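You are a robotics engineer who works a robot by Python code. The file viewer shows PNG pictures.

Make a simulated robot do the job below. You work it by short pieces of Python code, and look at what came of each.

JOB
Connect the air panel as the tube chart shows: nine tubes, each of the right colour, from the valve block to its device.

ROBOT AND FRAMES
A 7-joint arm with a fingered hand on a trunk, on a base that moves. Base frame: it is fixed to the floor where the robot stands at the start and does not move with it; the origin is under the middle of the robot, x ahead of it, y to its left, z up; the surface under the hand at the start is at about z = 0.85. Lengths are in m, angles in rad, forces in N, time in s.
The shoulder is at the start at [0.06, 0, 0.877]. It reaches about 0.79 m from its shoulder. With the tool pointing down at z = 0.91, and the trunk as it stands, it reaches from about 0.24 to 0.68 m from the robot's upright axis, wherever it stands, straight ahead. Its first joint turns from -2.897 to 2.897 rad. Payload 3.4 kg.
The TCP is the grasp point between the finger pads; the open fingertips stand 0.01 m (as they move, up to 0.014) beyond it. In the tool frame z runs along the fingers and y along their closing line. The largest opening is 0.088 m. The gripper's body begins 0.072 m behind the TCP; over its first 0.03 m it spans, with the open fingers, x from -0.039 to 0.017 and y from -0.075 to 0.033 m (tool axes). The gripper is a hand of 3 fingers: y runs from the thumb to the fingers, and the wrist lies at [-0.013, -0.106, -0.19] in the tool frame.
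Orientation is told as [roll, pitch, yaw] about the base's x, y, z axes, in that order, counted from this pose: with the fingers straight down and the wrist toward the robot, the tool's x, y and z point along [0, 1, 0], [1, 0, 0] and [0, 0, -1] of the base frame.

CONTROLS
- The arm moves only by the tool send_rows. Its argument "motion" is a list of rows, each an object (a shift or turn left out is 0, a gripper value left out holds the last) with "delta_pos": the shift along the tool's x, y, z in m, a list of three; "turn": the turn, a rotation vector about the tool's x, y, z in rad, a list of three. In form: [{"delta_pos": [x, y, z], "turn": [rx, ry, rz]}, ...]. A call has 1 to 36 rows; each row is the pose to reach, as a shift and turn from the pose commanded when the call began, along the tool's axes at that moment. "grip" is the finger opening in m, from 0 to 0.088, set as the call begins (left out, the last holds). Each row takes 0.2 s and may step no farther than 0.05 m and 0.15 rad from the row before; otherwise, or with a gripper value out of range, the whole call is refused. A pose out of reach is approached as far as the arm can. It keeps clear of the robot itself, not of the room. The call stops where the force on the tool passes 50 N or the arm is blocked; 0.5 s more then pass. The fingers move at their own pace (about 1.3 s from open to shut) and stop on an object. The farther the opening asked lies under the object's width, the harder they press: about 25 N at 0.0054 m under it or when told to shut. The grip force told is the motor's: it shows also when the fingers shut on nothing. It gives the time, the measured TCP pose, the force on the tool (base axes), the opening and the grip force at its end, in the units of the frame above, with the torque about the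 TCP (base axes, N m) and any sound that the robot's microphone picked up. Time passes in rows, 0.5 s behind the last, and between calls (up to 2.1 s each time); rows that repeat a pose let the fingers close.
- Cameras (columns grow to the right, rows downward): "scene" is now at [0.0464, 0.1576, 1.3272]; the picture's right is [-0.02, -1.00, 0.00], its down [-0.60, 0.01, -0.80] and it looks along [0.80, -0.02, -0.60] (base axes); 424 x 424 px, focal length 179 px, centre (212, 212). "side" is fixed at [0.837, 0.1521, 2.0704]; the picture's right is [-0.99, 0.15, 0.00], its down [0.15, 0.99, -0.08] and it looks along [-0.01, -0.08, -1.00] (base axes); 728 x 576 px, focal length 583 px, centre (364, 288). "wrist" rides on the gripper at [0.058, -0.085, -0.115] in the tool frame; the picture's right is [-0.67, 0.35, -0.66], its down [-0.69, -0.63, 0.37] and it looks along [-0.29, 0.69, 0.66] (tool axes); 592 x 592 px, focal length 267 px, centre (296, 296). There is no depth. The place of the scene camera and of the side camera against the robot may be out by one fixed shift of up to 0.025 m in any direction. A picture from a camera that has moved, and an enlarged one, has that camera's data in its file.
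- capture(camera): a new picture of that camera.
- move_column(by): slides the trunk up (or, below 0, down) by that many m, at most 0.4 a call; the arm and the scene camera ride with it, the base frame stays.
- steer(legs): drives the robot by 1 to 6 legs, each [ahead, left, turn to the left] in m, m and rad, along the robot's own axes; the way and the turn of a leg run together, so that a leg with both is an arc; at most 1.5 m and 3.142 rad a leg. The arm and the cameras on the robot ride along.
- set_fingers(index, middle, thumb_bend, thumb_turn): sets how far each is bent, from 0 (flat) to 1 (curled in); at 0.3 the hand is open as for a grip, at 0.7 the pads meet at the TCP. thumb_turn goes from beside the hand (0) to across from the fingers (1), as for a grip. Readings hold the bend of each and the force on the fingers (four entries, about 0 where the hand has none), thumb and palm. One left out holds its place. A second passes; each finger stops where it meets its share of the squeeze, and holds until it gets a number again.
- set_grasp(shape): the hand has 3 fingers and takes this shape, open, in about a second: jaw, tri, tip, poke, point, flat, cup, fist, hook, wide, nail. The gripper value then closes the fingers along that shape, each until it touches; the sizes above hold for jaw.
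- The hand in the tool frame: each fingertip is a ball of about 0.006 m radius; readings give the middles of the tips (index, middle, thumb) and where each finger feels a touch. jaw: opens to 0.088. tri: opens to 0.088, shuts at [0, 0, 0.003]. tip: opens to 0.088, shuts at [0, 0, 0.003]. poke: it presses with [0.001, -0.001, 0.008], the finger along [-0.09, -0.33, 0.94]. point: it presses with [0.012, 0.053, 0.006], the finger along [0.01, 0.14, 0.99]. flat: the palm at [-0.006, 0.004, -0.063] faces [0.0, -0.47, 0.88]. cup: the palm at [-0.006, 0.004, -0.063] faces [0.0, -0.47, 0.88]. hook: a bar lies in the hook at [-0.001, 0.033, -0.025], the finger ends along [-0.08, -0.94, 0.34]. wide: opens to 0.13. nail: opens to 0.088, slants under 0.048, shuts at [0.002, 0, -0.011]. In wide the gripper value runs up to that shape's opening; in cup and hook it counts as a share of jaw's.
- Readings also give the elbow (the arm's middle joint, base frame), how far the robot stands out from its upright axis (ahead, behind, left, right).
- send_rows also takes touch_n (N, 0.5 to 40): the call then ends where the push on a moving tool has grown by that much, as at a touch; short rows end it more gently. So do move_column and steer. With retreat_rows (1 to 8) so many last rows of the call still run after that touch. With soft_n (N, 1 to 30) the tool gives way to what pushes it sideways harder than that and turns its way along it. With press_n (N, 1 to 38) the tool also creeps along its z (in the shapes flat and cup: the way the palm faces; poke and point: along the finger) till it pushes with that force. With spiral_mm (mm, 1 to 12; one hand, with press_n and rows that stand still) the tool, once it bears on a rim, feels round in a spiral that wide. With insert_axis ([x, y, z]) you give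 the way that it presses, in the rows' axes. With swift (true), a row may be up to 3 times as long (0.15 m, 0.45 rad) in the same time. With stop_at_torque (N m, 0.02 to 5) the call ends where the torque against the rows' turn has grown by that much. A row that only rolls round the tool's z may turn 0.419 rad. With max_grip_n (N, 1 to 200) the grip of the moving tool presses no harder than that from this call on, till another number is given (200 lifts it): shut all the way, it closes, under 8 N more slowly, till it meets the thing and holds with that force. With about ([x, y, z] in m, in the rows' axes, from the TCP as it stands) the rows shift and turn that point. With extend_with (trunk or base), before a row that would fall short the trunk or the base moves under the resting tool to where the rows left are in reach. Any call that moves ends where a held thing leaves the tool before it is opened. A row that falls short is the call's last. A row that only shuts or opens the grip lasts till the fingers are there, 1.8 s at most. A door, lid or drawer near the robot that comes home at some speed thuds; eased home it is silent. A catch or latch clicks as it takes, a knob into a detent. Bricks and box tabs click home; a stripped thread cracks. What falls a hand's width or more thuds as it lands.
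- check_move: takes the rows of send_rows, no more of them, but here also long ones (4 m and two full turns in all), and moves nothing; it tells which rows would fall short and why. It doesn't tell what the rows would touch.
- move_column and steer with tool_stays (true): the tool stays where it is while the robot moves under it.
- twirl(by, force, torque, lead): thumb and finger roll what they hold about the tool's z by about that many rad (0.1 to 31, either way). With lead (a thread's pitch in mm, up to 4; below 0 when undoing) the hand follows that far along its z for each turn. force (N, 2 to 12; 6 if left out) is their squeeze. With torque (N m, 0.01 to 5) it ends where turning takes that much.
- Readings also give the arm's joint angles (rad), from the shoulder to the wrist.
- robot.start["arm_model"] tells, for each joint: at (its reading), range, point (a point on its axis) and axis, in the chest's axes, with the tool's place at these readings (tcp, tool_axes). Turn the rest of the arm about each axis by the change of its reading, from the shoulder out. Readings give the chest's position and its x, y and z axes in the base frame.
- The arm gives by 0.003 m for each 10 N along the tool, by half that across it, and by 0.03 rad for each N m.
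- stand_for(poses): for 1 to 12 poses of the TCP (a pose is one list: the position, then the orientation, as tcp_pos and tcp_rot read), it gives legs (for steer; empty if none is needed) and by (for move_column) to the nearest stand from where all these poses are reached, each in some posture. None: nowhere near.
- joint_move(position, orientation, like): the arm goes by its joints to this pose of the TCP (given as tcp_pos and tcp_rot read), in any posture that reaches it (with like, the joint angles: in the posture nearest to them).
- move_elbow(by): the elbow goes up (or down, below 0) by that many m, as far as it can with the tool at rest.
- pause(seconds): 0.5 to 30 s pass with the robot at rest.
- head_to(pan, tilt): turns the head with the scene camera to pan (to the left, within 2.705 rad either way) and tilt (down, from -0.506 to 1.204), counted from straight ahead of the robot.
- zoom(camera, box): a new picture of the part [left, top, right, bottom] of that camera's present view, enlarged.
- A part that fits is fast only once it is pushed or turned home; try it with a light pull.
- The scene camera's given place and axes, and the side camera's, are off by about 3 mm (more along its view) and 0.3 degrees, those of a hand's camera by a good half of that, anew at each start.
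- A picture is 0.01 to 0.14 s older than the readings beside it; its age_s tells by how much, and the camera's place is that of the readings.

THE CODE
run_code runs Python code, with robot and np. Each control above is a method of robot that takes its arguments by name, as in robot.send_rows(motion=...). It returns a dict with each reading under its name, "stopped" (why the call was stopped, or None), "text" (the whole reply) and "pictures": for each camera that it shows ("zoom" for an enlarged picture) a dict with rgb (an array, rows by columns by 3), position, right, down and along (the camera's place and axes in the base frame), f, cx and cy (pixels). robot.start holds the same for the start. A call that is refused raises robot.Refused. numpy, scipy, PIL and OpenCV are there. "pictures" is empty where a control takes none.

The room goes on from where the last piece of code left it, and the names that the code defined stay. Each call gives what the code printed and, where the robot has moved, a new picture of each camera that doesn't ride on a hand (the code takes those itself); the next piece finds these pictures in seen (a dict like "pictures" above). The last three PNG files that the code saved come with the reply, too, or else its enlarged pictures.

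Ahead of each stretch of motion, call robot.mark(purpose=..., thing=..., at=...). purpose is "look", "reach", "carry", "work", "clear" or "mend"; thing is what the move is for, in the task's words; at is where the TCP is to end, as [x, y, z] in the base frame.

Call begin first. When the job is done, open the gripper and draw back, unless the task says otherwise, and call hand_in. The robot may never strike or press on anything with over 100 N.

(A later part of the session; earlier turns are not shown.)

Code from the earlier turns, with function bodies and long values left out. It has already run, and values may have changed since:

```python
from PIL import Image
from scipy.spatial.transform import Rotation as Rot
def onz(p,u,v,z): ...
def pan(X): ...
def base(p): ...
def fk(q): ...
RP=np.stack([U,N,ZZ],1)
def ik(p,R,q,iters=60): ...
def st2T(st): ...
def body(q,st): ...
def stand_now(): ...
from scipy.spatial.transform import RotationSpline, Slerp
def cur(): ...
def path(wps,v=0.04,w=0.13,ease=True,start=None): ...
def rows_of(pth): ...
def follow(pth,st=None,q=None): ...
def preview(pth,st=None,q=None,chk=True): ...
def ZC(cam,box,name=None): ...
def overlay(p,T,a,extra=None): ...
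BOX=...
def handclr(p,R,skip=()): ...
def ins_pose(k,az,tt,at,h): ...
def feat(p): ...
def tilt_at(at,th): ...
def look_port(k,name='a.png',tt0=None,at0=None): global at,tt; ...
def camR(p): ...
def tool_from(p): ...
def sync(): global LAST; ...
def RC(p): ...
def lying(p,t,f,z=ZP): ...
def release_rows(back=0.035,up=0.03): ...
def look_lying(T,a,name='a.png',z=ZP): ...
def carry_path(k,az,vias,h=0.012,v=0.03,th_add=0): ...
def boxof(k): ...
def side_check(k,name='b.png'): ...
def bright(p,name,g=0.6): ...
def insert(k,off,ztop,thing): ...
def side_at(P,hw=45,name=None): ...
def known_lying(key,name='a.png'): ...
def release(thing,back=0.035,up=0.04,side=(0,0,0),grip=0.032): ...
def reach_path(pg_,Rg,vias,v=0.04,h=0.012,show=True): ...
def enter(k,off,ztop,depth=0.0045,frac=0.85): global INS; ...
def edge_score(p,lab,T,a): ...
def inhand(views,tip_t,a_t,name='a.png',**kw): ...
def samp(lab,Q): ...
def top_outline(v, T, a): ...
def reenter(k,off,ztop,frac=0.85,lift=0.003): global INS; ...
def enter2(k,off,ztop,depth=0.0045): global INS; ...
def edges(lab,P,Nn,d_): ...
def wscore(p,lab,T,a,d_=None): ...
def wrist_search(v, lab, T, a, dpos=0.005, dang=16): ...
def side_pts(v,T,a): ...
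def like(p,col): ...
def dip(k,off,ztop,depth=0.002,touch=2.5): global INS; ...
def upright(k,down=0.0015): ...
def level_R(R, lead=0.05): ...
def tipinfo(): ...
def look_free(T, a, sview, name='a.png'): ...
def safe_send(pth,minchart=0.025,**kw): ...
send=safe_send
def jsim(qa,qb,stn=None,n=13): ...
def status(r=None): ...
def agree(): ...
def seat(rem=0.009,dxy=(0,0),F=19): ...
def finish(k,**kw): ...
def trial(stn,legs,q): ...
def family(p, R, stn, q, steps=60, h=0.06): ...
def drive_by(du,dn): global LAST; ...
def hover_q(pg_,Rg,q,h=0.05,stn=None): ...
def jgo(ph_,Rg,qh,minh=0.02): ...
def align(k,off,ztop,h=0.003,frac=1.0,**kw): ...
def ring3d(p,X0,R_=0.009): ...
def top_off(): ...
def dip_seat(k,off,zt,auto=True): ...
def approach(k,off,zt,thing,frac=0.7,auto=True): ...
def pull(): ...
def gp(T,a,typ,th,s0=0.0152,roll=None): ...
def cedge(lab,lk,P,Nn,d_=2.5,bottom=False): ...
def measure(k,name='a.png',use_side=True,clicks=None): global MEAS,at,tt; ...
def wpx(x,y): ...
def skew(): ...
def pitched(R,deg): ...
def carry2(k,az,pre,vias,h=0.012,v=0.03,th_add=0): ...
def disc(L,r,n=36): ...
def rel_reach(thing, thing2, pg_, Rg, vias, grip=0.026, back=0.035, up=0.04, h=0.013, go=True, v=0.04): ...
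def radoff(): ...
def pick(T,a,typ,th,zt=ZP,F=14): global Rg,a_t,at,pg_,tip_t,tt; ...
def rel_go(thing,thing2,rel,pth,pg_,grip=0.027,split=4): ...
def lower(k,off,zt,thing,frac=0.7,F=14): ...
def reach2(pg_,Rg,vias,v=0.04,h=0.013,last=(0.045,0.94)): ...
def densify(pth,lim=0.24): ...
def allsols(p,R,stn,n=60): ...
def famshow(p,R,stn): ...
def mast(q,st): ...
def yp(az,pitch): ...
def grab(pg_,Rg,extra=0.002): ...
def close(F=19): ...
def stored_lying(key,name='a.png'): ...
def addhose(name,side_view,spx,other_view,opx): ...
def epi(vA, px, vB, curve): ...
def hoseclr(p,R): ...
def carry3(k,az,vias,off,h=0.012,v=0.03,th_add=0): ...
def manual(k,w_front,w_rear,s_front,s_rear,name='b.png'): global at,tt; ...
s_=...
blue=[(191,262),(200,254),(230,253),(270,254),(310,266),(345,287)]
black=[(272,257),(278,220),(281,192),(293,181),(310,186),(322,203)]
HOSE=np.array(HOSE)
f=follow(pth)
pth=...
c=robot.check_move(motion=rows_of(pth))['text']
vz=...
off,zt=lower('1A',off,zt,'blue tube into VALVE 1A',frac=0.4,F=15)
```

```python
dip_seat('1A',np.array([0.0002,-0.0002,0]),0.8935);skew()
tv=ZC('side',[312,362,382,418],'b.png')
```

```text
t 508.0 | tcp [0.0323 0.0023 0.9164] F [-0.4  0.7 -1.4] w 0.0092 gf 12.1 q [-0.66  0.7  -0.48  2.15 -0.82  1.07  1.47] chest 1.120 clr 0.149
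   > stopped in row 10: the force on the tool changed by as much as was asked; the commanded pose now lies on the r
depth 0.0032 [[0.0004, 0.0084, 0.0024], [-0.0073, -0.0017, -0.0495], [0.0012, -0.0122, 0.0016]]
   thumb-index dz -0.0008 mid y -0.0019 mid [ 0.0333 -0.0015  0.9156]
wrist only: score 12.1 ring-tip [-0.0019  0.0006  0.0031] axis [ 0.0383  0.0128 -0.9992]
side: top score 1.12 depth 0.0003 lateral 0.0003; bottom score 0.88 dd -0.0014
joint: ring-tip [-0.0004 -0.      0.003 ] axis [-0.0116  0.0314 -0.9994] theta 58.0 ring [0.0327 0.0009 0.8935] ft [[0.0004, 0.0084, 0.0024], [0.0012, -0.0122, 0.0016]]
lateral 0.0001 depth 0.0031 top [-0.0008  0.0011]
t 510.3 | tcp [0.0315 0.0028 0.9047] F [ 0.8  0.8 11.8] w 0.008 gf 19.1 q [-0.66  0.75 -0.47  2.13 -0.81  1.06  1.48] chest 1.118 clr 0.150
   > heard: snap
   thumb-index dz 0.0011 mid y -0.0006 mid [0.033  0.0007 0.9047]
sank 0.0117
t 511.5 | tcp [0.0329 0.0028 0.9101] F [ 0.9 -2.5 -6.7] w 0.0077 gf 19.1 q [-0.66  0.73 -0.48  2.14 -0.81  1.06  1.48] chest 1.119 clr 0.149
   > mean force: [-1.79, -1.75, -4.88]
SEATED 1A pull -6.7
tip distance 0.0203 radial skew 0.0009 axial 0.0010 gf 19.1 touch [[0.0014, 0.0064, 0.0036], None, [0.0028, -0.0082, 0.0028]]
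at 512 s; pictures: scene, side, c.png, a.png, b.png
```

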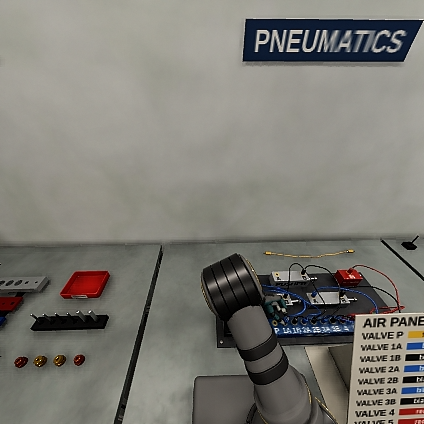

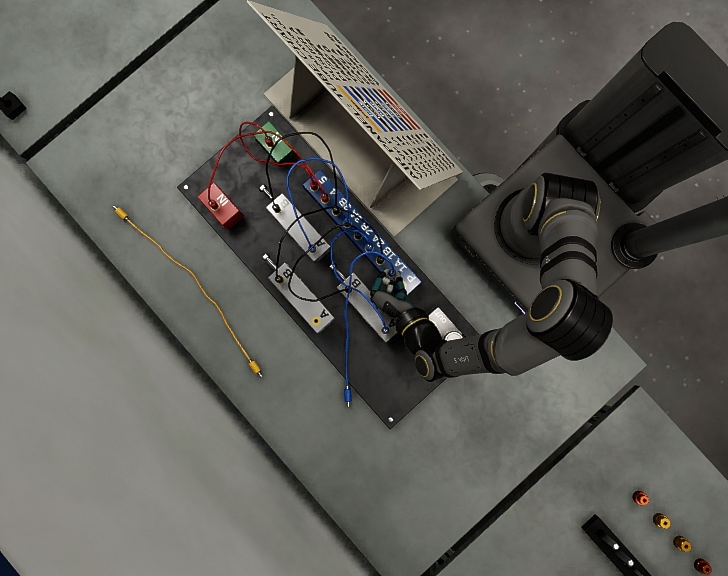

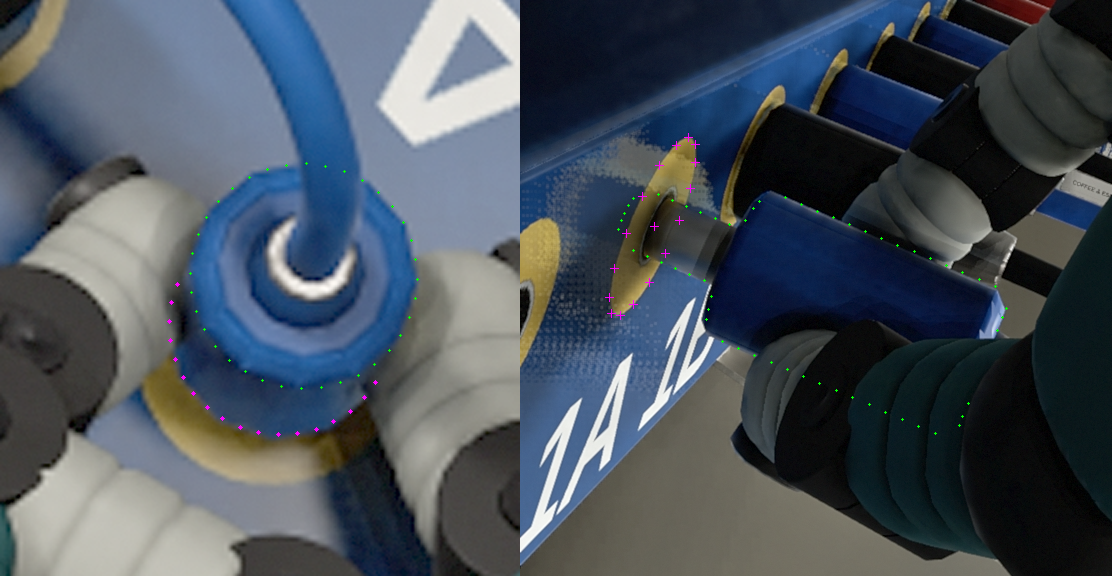

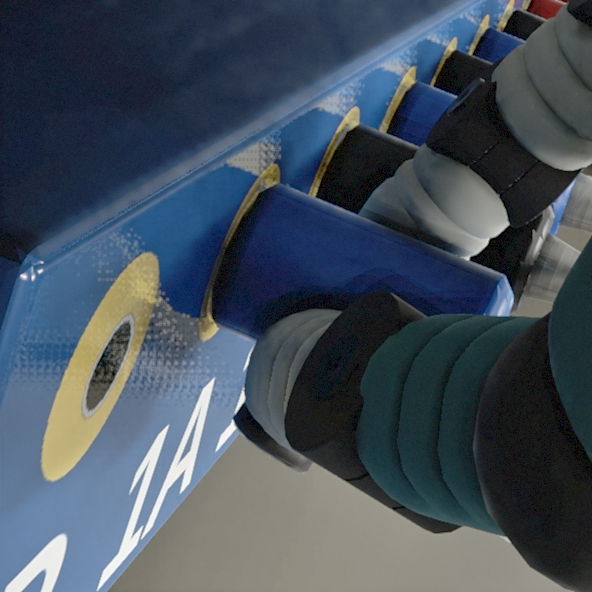

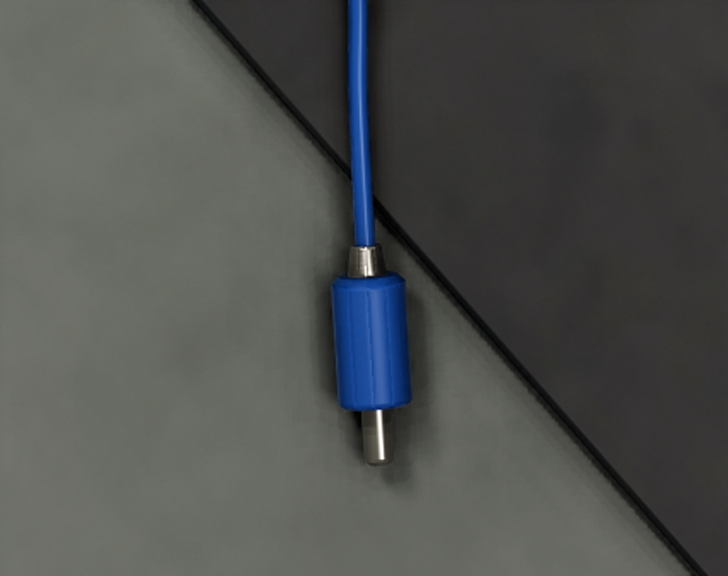

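```python
T,a=lying(tv,(377,464),(365,246));Image.fromarray(overlay(tv,base(T),RP@a)).save('a.png')
print('plate edge',[pan(onz(tv,*px,0.857)).round(4) for px in ((195,0),(445,283),(697,572))])
ROLL=-1.0
for th in (50,54,58):
  for s0 in (0.0152,0.013):
    pg_,Rg,tip_t,a_t=gp(T,a,'B',th,s0=s0)
    print(th,s0,pg_.round(4),handclr(pg_,Rg),hoseclr(pg_,Rg),'thumb tip n at openings 22,26:',[round(float((pg_+Rg@[0.0003,-(o/2+0.0062),0.0026])[1]),4) for o in (0.022,0.026)])
```

```text
clicks [-0.1127  0.2487  0.8575] len 0.0433 az 141.5 | fit [-0.113   0.2485  0.8575] az 141.6
plate edge [array([-0.0192,  0.2147,  0.857 ]), array([-0.095 ,  0.2147,  0.857 ]), array([-0.1713,  0.2151,  0.857 ])]
50 0.0152 [-0.092   0.232   0.8602] (0.0038, 'plate', 0) (0.001, 13, 0) thumb tip n at openings 22,26: [0.2196, 0.2181]
50 0.013 [-0.0937  0.2333  0.8602] (0.0038, 'plate', 0) (0.002, 13, 0) thumb tip n at openings 22,26: [0.221, 0.2194]
54 0.0152 [-0.092   0.232   0.8602] (0.0043, 'plate', 0) (0.011, 13, 0) thumb tip n at openings 22,26: [0.2196, 0.218]
54 0.013 [-0.0937  0.2333  0.8602] (0.0043, 'plate', 0) (0.012, 13, 0) thumb tip n at openings 22,26: [0.2209, 0.2194]
58 0.0152 [-0.092   0.232   0.8602] (0.0048, 'plate', 0) (0.022, 13, 0) thumb tip n at openings 22,26: [0.2195, 0.2179]
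58 0.013 [-0.0937  0.2333  0.8602] (0.0048, 'plate', 0) (0.024, 13, 0) thumb tip n at openings 22,26: [0.2208, 0.2193]
at 512 s; pictures: a.png
```

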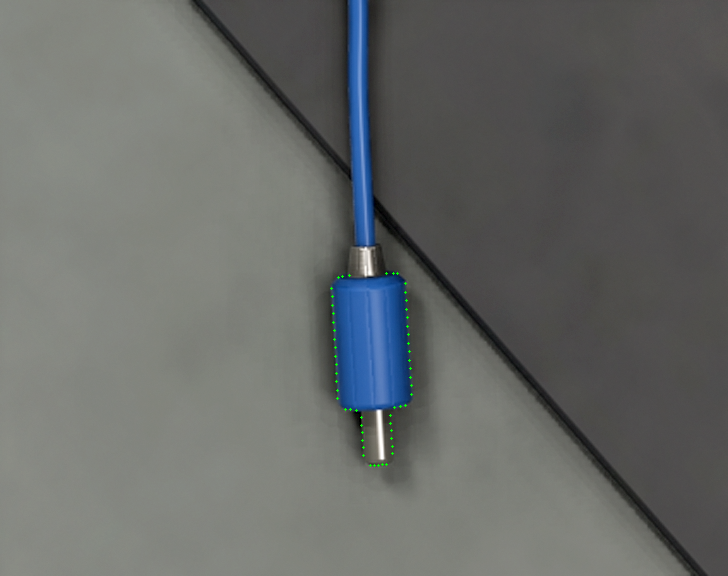

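```python
BOX['plate']=(-0.2,0.482,-0.056,0.215,0.857)
th=55;pg_,Rg,tip_t,a_t=gp(T,a,'B',th,s0=0.014)
st=stand_now();c0_,Rc_=st2T(st);famshow(pg_,Rg,st)
qg,ok=ik(Rc_.T@(pg_-c0_),Rc_.T@Rg,np.array([-0.6,0.95,-0.7,2.03,-0.5,-0.6,1.8]));print(qg.round(2),ok)
rel,st0,pb_=release_rows(0.02,0.045);R=st0[1];sl=Slerp([0,1],Rot.from_matrix([R,Rg]))
pthA=rel+path([(pb_+[-0.003,-0.002,0],R),(np.array([-0.012,0.025,1.025]),sl(0.1).as_matrix()),(np.array([-0.055,0.10,1.04]),sl(0.38).as_matrix()),(np.array([-0.075,0.165,1.03]),sl(0.58).as_matrix())],v=0.033,start=st0)
fA=preview(pthA);qa=fA[-1][0];print(min(hoseclr(*x) for x in pthA),min(handclr(*x) for x in pthA[5:]))
ph_,qh=hover_q(pg_,Rg,qg,h=0.075);print(ph_.round(3),qh.round(2));jsim(qa,qh)
for s in np.linspace(0,1,5):
    tq,Rq,_,_=fk(qa+(qh-qa)*s);P=Rc_@tq+c0_;print('   ',P.round(3),handclr(P,Rc_@Rq),hoseclr(P,Rc_@Rq))
for az in (-50,-65):
    p2,R2=ins_pose('PA',az,tip_t,tilt_at(a_t,56),0.012);p1,R1=ins_pose('PA',az,tip_t,tilt_at(a_t,56),-0.015);sl2=Slerp([0,1],Rot.from_matrix([Rg,R2]))
    pc=path([(pg_+[0.002,0,0.04],Rg),(np.array([-0.05,0.225,1.0]),sl2(0.35).as_matrix()),(np.array([0.02,0.205,1.04]),sl2(0.8).as_matrix()),(p2+[0,0.005,0.03],R2),(p2,R2),(p1,R1)],v=0.03,start=(pg_,Rg))
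    f2=follow(pc,None,qg);print(az,all(x[1] for x in f2),f2[-1][0].round(2),'chart %.3f'%min(x[2] for x in f2),'maxdq %.2f'%np.abs(np.diff([x[0] for x in f2],axis=0)).max(),hoseclr(p1,R1),handclr(p1,R1))
```

```text
[-0.085 -0.319] 39
   [-1.2   2.03 -1.41  2.07  2.73  1.14 -0.13] mast 0.113 chart 0.149 [-0.29 -0.14  1.  ]
   [-1.14  1.74 -1.3   2.07  2.66  1.03 -0.39] mast 0.118 chart 0.149 [-0.3  -0.12  1.07]
   [-1.05  1.48 -1.18  2.07  2.61  0.91 -0.64] mast 0.122 chart 0.149 [-0.29 -0.1   1.13]
   [-0.93  1.24 -1.04  2.07  2.61  0.79 -0.91] mast 0.127 chart 0.149 [-0.27 -0.08  1.19]
   [-0.77  1.04 -0.87  2.07  2.64  0.69 -1.18] mast 0.127 chart 0.149 [-0.23 -0.07  1.23]
   [-0.59  0.9  -0.67  2.07  2.72  0.61 -1.44] mast 0.127 chart 0.149 [-0.19 -0.06  1.26]
   [-0.39  0.8  -0.46  2.07  2.82  0.55 -1.7 ] mast 0.127 chart 0.149 [-0.15 -0.06  1.28]

   [-1.19  1.99 -1.4   2.07 -0.42 -1.12  2.97] mast 0.114 chart 0.149 [-0.29 -0.14  1.01]
   [-1.13  1.73 -1.3   2.07 -0.49 -1.02  2.74] mast 0.118 chart 0.149 [-0.3  -0.12  1.07]
   [-1.04  1.46 -1.17  2.07 -0.53 -0.9   2.48] mast 0.122 chart 0.149 [-0.29 -0.1   1.13]
   [-0.92  1.22 -1.03  2.07 -0.53 -0.79  2.22] mast 0.127 chart 0.149 [-0.26 -0.08  1.19]
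   [-0.76  1.03 -0.85  2.07 -0.49 -0.68  1.95] mast 0.127 chart 0.149 [-0.22 -0.07  1.23]
   [-0.58  0.89 -0.66  2.07 -0.42 -0.6   1.68] mast 0.127 chart 0.149 [-0.18 -0.06  1.26]
   [-0.37  0.8  -0.44  2.07 -0.32 -0.55  1.42] mast 0.127 chart 0.149 [-0.14 -0.06  1.28]
   [-0.16  0.74 -0.22  2.07 -0.2  -0.51  1.16] mast 0.127 chart 0.139 [-0.11 -0.06  1.29]
   [ 0.05  0.73 -0.    2.07 -0.07 -0.5   0.91] mast 0.127 chart 0.120 [-0.07 -0.06  1.29]
   [ 0.26  0.74  0.22  2.07  0.06 -0.5   0.65] mast 0.127 chart 0.099 [-0.04 -0.06  1.29]
   [ 0.46  0.79  0.43  2.07  0.19 -0.51  0.39] mast 0.127 chart 0.075 [-0.   -0.07  1.28]
   [ 0.66  0.87  0.63  2.07  0.31 -0.55  0.11] mast 0.127 chart 0.044 [ 0.03 -0.07  1.26]
   [ 0.83  1.    0.82  2.07  0.42 -0.61 -0.17] mast 0.127 chart 0.010 [ 0.07 -0.08  1.24]
   [ 0.99  1.18  0.99  2.07  0.5  -0.69 -0.45] mast 0.127 chart -0.027 [ 0.11 -0.1   1.2 ]
   [ 1.11  1.4   1.14  2.07  0.53 -0.8  -0.73] mast 0.127 chart -0.049 [ 0.14 -0.12  1.15]
   [ 1.21  1.65  1.26  2.07  0.53 -0.92 -0.99] mast 0.127 chart -0.062 [ 0.15 -0.14  1.09]
   [ 1.28  1.92  1.37  2.07  0.48 -1.04 -1.25] mast 0.127 chart -0.055 [ 0.14 -0.16  1.02]

[-0.64  0.93 -0.73  2.07 -0.45 -0.63  1.77] True
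15 rows; ok True min clr 0.149 end q [-0.66  0.21 -0.53  1.97 -0.6   0.75  1.31] max dq 0.13
every row is in reach
fingertips at the last pose, as now bent (base frame): [[0.862, 0.212, 1.027], [0.853, 0.209, 1.08], [0.842, 0.218, 1.028]]
(0.009, 8, 1) (0.0578, 'plug1A', 3)
[-0.086  0.228  0.947] [-0.66  0.58 -0.79  2.16 -0.73 -0.44  1.83]
  chart [0.149 0.149 0.149 0.149 0.149 0.149 0.149] hand 0.081 tcp box [-0.086  0.165  0.947] [-0.073  0.229  1.03 ]
    [-0.075  0.165  1.03 ] (0.1204, 'plugTA', 0) (0.114, 0, 0)
    [-0.073  0.196  1.   ] (0.1119, 'plugTA', 0) (0.116, 0, 0)
    [-0.074  0.218  0.976] (0.1111, 'plugTA', 1) (0.115, 2, 0)
    [-0.079  0.228  0.959] (0.1031, 'plate', 0) (0.089, 380, 0)
    [-0.086  0.228  0.947] (0.0813, 'plugTA', 382) (0.065, 380, 0)
-50 True [-0.09  1.   -0.01  1.33 -1.09  1.39  1.15] chart 0.127 maxdq 0.47 (0.045, 3, 8) (0.0108, 'pusher', 3)
-65 True [-0.04  1.18  0.    0.98 -0.96  1.63  1.1 ] chart 0.117 maxdq 0.57 (0.04, 3, 8) (0.0088, 'pusher', 3)
at 512 s; pictures: scene, side
```

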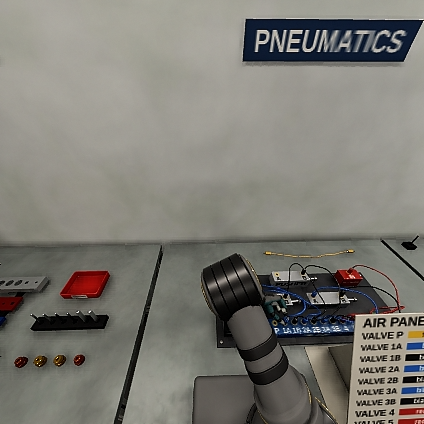

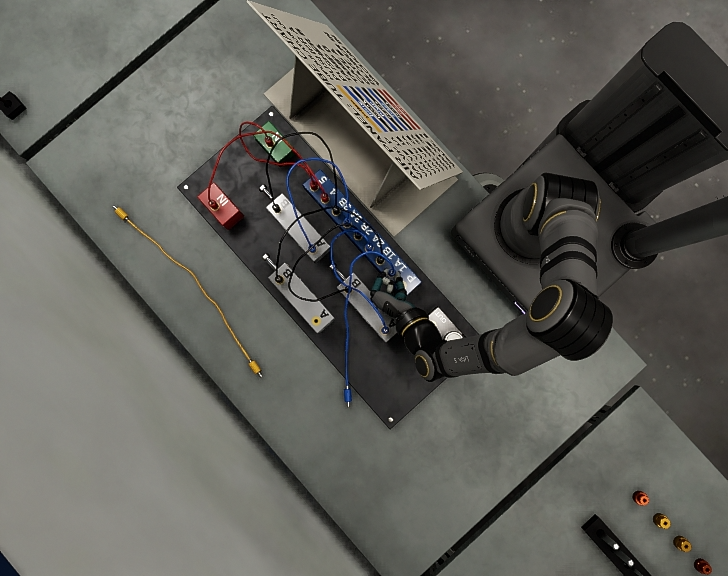

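```python
import inspect
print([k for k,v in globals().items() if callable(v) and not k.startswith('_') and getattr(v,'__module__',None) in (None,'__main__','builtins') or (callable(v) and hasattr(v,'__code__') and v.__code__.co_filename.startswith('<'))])
print(len(pthA)); 
for x in pthA: print(np.round(pan(x[0]),4) if isinstance(x,(tuple,list)) else x)
print(pan(ph_), pan(pg_), qh, T, a_t)
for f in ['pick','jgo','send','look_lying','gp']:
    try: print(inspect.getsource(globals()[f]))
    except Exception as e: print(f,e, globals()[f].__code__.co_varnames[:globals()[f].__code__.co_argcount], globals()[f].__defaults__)
```

```text
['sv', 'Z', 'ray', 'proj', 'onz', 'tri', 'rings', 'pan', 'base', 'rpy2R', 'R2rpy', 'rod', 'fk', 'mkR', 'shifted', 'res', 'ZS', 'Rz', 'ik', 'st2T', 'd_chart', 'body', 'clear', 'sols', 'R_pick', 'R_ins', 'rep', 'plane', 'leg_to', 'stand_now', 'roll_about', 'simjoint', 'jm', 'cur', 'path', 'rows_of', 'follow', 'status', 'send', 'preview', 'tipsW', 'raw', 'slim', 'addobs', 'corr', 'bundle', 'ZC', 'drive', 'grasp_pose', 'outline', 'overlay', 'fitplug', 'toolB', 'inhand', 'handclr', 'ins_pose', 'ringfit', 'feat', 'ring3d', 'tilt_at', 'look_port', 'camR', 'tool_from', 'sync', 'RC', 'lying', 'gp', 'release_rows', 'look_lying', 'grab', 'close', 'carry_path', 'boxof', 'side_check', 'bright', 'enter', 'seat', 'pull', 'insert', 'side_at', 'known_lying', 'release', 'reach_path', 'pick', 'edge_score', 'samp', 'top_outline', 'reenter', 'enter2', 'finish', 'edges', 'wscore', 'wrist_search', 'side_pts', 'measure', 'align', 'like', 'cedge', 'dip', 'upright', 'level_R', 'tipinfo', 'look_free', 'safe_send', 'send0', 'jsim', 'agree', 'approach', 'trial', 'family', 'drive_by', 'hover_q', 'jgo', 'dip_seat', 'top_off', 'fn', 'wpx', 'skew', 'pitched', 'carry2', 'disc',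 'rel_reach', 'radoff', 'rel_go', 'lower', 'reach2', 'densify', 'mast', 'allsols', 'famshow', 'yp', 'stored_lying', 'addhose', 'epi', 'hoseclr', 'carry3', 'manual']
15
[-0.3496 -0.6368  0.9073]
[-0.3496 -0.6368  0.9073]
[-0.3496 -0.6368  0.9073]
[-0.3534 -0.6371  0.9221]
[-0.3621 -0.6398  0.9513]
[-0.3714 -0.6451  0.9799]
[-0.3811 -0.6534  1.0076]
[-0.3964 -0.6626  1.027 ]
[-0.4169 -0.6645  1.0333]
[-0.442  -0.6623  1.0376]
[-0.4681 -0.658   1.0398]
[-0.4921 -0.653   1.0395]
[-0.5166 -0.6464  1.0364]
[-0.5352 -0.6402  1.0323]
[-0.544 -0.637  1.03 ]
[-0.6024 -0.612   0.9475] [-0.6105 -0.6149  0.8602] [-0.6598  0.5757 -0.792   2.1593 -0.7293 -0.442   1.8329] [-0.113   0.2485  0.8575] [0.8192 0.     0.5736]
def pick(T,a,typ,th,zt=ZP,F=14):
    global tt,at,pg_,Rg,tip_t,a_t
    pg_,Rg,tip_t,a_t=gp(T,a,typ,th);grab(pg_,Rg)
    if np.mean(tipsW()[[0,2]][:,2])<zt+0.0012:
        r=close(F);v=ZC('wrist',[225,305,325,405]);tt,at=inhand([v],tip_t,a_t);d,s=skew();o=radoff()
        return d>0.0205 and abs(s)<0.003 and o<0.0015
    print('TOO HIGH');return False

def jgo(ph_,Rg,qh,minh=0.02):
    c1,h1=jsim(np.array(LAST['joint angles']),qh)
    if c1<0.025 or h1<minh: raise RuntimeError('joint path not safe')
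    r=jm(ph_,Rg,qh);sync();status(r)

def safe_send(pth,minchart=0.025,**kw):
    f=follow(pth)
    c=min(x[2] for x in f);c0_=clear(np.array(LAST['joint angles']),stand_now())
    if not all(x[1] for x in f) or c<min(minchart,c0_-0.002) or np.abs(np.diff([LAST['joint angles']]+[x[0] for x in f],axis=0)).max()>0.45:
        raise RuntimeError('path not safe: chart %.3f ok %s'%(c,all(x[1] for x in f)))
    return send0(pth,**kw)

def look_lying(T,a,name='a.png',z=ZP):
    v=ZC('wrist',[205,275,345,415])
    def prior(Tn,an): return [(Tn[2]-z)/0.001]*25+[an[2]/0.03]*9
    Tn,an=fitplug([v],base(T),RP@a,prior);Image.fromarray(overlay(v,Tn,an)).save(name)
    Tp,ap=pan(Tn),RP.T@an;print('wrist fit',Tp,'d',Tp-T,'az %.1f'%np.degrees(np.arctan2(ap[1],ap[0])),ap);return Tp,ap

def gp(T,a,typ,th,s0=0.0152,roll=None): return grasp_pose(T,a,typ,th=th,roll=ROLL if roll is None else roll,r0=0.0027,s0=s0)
at 512 s; pictures: none, as the robot has not moved
```

```python
for x in pthA: print(np.round(x[0],4))
print(ph_,pg_); print(Rg); print(cur())
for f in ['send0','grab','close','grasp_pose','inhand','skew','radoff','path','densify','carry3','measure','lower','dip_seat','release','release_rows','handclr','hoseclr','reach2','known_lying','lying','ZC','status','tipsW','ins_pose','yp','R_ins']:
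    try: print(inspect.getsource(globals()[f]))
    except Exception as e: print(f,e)
```

```text
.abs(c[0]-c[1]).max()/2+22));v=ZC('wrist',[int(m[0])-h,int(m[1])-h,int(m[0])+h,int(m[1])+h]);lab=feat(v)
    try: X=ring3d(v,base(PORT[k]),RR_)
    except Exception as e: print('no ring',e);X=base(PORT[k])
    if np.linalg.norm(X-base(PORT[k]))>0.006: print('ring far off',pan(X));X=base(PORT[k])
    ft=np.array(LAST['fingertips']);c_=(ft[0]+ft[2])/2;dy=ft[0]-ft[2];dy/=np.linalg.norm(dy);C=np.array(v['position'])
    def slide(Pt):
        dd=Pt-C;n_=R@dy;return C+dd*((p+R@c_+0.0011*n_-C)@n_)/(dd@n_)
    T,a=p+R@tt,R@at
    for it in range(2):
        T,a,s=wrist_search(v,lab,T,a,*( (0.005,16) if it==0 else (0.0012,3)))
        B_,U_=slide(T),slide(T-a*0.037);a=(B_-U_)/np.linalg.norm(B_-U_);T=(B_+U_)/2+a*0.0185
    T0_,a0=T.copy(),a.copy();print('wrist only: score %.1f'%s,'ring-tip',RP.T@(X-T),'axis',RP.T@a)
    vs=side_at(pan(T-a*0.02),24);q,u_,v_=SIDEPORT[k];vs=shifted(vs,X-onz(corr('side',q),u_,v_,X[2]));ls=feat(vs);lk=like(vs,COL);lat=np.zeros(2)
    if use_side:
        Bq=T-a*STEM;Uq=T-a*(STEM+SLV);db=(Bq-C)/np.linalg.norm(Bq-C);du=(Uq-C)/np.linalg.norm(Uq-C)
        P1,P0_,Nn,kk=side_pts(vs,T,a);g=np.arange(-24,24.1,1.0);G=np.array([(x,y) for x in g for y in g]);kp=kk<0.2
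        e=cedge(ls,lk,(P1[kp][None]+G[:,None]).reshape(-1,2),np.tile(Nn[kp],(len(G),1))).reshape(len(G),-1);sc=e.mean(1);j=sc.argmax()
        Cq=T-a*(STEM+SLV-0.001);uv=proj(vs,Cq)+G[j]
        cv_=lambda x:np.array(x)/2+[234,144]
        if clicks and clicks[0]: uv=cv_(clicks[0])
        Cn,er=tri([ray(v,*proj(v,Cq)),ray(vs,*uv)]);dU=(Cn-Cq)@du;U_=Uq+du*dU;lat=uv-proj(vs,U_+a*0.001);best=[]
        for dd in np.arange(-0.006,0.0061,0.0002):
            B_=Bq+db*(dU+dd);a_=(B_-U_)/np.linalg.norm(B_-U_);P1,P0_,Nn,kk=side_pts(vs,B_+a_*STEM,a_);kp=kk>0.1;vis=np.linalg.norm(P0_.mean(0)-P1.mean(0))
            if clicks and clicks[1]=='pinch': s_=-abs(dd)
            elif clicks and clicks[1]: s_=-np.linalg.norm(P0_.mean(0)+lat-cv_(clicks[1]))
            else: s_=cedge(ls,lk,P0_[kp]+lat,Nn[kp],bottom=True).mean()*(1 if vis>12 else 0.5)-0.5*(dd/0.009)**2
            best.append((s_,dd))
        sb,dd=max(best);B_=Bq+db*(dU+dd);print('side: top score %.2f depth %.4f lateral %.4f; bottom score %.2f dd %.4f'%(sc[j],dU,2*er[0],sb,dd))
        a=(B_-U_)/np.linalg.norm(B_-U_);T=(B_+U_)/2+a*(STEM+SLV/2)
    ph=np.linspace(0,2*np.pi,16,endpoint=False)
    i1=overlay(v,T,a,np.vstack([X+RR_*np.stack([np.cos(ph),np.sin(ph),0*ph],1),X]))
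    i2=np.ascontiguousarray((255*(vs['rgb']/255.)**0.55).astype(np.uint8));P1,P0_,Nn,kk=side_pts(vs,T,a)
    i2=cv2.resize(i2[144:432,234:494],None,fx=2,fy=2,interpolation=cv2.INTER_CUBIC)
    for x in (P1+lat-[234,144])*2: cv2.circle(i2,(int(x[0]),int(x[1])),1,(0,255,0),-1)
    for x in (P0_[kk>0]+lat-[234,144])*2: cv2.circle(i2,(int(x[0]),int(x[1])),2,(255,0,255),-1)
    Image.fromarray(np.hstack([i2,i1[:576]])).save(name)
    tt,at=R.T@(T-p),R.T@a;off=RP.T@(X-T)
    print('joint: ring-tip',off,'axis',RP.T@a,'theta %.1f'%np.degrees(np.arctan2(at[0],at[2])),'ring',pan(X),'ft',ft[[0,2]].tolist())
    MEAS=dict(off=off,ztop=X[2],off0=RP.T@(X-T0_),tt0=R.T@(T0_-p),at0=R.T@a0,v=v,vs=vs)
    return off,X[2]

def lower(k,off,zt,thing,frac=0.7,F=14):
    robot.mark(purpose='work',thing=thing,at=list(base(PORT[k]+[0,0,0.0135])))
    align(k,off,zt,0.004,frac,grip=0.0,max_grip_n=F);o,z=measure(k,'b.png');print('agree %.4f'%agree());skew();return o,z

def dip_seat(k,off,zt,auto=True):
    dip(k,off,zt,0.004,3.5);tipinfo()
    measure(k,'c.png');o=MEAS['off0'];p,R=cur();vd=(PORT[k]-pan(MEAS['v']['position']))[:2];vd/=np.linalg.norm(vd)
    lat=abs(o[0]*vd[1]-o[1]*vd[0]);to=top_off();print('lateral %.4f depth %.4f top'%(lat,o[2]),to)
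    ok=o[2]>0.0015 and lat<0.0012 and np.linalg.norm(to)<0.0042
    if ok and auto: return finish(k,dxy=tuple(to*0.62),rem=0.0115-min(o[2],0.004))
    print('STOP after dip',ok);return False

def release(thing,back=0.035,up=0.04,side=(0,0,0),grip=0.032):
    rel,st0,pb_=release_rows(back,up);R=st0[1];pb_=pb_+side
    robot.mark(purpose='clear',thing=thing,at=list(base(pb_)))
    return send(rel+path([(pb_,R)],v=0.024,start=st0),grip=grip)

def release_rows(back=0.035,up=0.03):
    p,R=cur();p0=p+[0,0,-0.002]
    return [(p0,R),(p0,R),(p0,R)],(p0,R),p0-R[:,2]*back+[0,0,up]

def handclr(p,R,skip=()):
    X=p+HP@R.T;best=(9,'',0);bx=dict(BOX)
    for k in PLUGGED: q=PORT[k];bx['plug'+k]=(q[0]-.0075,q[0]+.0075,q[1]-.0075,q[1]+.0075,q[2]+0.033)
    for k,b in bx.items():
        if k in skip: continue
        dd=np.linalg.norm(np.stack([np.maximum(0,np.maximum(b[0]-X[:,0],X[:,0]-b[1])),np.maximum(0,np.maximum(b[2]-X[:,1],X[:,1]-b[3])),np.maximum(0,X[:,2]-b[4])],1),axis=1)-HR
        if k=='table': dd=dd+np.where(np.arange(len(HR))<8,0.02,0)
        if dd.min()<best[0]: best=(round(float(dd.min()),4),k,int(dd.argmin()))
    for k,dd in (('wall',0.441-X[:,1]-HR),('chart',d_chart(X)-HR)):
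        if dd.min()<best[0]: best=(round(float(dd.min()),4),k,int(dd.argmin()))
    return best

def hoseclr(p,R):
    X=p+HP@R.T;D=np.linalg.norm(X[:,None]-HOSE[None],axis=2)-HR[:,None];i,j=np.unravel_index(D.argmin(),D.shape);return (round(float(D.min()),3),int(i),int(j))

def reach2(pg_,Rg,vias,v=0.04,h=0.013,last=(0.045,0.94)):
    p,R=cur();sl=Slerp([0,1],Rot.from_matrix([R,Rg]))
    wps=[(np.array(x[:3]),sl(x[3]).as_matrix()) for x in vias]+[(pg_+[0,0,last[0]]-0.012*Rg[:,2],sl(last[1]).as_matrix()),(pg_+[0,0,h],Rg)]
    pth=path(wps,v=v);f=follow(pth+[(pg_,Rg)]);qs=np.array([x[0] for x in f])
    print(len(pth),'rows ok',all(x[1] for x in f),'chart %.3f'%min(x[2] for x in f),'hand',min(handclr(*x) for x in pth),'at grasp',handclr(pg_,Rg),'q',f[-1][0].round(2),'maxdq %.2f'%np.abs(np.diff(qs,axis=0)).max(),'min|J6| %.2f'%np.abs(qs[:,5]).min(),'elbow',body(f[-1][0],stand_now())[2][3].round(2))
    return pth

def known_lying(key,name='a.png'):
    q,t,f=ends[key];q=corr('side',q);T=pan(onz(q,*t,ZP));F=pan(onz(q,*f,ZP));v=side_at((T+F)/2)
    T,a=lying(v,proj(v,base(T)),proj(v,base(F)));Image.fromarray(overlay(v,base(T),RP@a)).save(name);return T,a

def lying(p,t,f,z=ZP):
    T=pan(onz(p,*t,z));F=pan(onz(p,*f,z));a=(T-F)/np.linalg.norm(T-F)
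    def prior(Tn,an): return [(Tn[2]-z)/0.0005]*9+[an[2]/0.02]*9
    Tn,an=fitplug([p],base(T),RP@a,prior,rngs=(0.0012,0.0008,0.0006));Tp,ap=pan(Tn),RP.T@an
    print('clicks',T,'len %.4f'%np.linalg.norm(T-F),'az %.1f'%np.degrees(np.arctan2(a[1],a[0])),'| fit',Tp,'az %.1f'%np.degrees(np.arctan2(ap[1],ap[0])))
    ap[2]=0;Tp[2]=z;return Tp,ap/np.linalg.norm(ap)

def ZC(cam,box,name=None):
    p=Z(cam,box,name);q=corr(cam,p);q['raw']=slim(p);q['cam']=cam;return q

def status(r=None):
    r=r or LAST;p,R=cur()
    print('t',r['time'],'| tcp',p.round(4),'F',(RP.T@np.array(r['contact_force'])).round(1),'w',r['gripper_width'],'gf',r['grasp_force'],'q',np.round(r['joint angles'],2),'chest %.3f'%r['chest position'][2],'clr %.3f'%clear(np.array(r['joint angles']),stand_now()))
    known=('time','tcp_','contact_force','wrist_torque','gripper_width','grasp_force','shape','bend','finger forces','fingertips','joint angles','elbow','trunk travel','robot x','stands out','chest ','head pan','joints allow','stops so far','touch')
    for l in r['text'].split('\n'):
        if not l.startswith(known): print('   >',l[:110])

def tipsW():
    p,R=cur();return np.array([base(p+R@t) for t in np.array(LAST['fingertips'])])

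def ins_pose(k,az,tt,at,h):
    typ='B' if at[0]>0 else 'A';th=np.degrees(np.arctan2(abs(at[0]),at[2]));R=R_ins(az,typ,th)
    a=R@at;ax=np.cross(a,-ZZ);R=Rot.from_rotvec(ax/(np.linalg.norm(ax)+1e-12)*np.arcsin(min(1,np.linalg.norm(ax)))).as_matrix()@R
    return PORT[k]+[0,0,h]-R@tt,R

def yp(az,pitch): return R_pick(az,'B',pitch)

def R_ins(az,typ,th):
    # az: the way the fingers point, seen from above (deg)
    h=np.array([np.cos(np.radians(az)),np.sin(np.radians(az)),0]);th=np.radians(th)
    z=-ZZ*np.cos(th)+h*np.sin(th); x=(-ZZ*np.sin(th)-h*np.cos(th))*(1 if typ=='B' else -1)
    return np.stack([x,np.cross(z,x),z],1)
at 512 s; pictures: none, as the robot has not moved
```

```python
for x in pthA: print(np.round(x[0],4))
print(ph_,pg_); print(Rg); print(cur())
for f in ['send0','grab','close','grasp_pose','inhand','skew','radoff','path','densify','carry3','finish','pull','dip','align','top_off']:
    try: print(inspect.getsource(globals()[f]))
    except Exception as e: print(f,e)
```

```text
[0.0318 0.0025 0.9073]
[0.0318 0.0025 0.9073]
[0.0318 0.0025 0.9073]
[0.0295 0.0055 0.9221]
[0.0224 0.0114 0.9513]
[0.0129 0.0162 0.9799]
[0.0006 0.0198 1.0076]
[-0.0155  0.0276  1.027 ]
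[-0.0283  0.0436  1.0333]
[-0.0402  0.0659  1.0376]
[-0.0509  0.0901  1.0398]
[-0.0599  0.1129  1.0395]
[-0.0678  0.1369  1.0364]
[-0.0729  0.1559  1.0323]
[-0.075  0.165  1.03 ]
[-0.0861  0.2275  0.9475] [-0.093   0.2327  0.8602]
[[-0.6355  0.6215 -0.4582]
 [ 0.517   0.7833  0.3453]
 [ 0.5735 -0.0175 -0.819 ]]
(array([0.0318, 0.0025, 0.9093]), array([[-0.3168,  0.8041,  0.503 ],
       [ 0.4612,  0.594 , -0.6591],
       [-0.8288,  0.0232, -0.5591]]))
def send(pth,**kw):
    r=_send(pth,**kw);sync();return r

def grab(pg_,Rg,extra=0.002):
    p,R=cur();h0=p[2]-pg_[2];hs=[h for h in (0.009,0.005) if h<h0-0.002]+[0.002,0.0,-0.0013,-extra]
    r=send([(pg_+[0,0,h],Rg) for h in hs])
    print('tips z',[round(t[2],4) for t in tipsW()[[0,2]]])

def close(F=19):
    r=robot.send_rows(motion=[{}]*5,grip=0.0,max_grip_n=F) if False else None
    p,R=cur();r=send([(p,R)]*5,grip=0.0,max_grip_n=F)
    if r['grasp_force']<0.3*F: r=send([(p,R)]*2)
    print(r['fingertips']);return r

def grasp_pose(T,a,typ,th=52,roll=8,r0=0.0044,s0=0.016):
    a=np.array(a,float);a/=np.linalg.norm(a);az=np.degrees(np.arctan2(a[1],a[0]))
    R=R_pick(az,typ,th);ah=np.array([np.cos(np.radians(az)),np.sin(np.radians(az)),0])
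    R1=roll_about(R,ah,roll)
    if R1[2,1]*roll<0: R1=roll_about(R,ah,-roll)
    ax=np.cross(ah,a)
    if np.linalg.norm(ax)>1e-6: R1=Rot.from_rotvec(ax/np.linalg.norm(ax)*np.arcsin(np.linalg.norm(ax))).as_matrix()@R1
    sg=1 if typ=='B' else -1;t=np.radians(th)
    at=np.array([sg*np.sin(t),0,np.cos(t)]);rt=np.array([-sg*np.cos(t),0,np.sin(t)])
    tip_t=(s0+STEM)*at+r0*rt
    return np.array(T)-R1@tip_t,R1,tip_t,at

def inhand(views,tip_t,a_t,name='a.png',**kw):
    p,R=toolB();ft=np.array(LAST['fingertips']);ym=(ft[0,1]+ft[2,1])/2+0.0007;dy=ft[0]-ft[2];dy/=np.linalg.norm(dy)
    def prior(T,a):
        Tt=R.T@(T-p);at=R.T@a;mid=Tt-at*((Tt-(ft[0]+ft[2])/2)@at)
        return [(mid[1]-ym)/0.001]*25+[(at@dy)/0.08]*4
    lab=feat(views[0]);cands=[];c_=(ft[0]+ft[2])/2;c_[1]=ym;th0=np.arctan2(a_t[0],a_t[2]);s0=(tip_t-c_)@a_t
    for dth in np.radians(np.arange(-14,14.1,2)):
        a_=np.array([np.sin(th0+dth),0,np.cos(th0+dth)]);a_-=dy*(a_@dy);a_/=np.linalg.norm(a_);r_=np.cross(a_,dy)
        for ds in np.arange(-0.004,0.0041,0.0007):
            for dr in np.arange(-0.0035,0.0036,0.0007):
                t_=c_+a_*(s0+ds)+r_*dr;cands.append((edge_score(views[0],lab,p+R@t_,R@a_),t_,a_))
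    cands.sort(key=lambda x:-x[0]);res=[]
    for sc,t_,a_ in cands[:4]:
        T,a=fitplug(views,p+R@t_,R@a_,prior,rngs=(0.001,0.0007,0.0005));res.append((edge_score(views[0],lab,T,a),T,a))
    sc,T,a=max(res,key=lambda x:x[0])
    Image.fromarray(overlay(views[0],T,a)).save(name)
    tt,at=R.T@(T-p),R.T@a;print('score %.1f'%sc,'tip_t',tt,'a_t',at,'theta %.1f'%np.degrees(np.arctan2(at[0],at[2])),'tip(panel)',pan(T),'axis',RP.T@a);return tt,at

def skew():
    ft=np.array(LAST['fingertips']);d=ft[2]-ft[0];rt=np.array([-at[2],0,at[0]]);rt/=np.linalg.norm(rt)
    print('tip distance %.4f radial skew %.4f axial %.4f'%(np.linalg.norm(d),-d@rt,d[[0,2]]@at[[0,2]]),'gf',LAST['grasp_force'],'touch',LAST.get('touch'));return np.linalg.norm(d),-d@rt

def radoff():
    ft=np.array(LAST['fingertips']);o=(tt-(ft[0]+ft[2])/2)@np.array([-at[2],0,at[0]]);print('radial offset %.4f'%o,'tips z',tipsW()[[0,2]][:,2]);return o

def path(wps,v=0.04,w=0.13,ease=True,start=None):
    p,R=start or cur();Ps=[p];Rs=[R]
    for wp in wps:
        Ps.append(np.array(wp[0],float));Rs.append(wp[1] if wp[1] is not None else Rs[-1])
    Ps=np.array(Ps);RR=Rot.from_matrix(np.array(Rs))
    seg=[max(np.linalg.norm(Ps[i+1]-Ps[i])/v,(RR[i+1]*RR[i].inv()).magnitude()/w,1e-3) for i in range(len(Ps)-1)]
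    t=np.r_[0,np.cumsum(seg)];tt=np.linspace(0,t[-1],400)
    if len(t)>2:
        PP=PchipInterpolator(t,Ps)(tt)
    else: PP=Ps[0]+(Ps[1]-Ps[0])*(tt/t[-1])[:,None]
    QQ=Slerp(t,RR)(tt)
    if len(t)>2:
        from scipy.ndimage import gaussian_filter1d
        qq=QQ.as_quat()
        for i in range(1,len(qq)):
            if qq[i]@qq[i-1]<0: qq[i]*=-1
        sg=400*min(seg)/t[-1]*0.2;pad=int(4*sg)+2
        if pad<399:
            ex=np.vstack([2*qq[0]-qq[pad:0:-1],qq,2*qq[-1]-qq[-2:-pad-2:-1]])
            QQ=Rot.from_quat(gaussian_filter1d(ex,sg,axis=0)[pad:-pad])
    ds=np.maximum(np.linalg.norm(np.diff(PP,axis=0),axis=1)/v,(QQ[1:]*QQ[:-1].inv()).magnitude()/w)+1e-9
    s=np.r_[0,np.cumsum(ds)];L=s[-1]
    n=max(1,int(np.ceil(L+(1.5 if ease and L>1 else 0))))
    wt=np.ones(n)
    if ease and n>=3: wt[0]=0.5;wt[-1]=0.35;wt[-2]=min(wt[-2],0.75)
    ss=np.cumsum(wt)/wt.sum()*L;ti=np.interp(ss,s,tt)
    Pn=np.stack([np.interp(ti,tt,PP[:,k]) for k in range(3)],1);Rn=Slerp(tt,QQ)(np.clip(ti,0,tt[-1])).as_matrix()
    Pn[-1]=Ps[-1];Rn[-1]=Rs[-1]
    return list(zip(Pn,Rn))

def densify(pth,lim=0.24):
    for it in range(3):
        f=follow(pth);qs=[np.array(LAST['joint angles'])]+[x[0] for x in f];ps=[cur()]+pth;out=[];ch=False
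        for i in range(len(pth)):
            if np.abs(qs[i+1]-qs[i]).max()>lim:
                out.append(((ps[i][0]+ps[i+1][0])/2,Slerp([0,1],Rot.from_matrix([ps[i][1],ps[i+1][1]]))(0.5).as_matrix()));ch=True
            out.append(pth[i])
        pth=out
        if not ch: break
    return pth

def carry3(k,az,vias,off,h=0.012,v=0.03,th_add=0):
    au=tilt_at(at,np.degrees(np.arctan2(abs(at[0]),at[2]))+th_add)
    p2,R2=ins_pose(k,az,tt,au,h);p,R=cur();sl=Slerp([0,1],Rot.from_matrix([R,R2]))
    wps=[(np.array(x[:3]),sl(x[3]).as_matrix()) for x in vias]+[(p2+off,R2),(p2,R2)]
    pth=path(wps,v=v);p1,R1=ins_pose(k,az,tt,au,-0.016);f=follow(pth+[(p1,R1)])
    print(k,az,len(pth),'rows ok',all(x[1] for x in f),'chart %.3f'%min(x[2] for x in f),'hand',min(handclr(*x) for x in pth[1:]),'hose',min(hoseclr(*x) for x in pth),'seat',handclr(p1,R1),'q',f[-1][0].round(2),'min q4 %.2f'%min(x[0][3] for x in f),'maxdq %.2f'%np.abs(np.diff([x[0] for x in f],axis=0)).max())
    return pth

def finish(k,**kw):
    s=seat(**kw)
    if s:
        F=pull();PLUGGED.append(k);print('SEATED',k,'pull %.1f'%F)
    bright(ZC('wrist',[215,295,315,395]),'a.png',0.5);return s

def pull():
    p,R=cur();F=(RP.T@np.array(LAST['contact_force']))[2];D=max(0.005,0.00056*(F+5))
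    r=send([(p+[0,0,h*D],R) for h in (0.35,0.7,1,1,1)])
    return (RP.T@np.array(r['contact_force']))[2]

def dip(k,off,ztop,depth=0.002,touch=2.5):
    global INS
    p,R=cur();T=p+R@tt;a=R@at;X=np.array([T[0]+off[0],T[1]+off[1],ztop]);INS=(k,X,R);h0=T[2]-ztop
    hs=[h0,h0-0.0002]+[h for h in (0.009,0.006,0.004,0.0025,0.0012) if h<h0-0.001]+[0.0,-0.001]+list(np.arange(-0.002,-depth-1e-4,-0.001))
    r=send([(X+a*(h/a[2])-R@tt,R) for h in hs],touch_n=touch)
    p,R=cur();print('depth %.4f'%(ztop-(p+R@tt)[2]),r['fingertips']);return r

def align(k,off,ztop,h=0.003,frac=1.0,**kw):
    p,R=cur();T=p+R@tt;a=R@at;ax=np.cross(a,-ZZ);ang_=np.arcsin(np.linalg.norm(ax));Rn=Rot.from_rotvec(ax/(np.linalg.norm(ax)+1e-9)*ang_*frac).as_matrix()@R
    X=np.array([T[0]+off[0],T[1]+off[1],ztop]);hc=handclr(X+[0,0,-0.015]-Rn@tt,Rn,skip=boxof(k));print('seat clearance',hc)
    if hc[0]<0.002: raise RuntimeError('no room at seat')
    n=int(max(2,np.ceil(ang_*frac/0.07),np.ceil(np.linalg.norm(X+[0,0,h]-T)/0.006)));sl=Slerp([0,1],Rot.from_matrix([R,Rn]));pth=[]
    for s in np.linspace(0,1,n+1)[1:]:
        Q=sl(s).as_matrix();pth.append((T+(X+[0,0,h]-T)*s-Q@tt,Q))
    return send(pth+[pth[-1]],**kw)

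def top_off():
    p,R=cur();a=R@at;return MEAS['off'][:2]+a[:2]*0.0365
at 512 s; pictures: none, as the robot has not moved
```

```python
robot.mark(purpose='clear',thing='blue tube, valve end 1A',at=list(base(pthA[-1][0])))
send(pthA,grip=0.026)
robot.mark(purpose='reach',thing='blue tube, free end for PUSHER A',at=list(base(pg_)))
jgo(ph_,Rg,qh,0.04)
tv=side_at(T-0.02*np.array([np.cos(np.radians(141.6)),np.sin(np.radians(141.6)),0]),40)
Image.fromarray(tv['rgb']).save('a.png')
w=robot.capture(camera='wrist');Image.fromarray(w['pictures']['wrist']['rgb']).save('b.png')
```

```text
t 515.0 | tcp [-0.0762  0.1654  1.0335] F [ 0.   0.2 -0.3] w 0.0235 gf 0.1 q [-0.64  0.21 -0.51  1.96 -0.6   0.76  1.31] chest 1.119 clr 0.149
  chart [0.149 0.149 0.149 0.149 0.149 0.149 0.149] hand 0.081 tcp box [-0.086  0.165  0.948] [-0.073  0.229  1.033]
t 517.6 | tcp [-0.0851  0.2276  0.9489] F [-0.5 -0.3  0.6] w 0.0235 gf 0.1 q [-0.68  0.57 -0.82  2.16 -0.77 -0.44  1.88] chest 1.119 clr 0.150
at 518 s; pictures: scene, side, a.png, b.png
```

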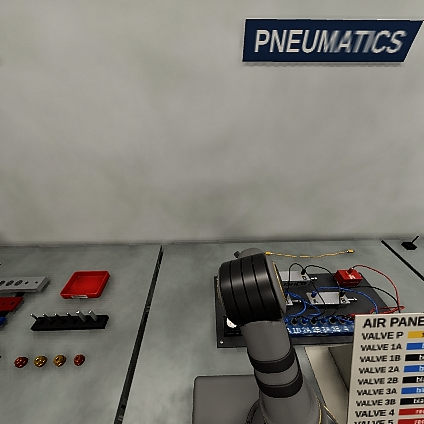

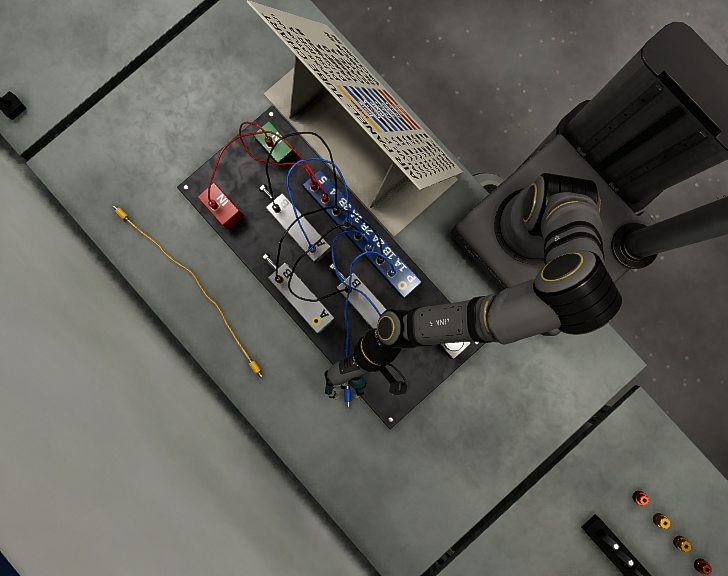

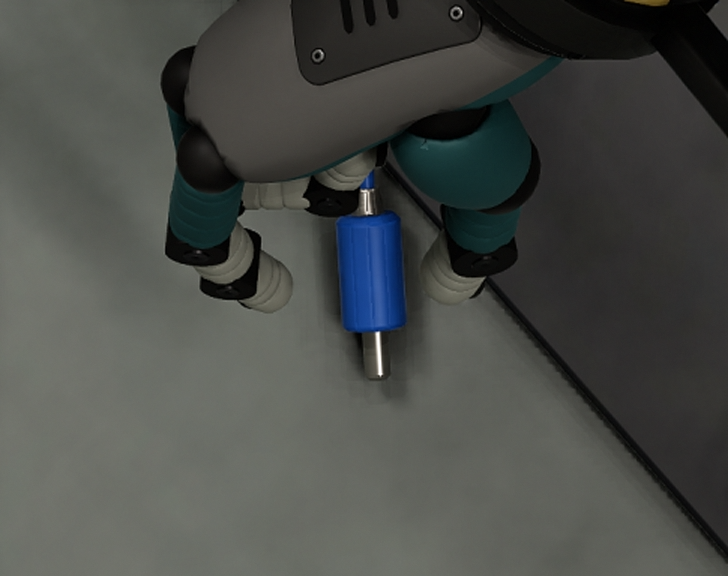

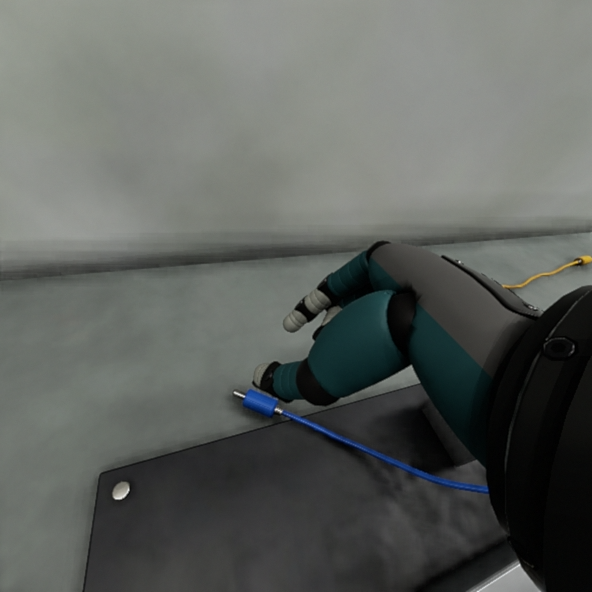

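```python
T_,a=lying(tv,(377,378),(367,192))
vw=ZC('wrist',[215,355,315,455],'b.png')
Image.fromarray(np.hstack([overlay(tv,base(T_),RP@a)[:576],overlay(vw,base(T_),RP@a)[:576]])).save('a.png')
print(T,T_,a)
```

```text
clicks [-0.1127  0.2482  0.8575] len 0.0423 az 141.5 | fit [-0.1131  0.2483  0.8575] az 141.8
[-0.113   0.2485  0.8575] [-0.1131  0.2483  0.8575] [-0.7856  0.6187  0.    ]
at 518 s; pictures: b.png, a.png
```

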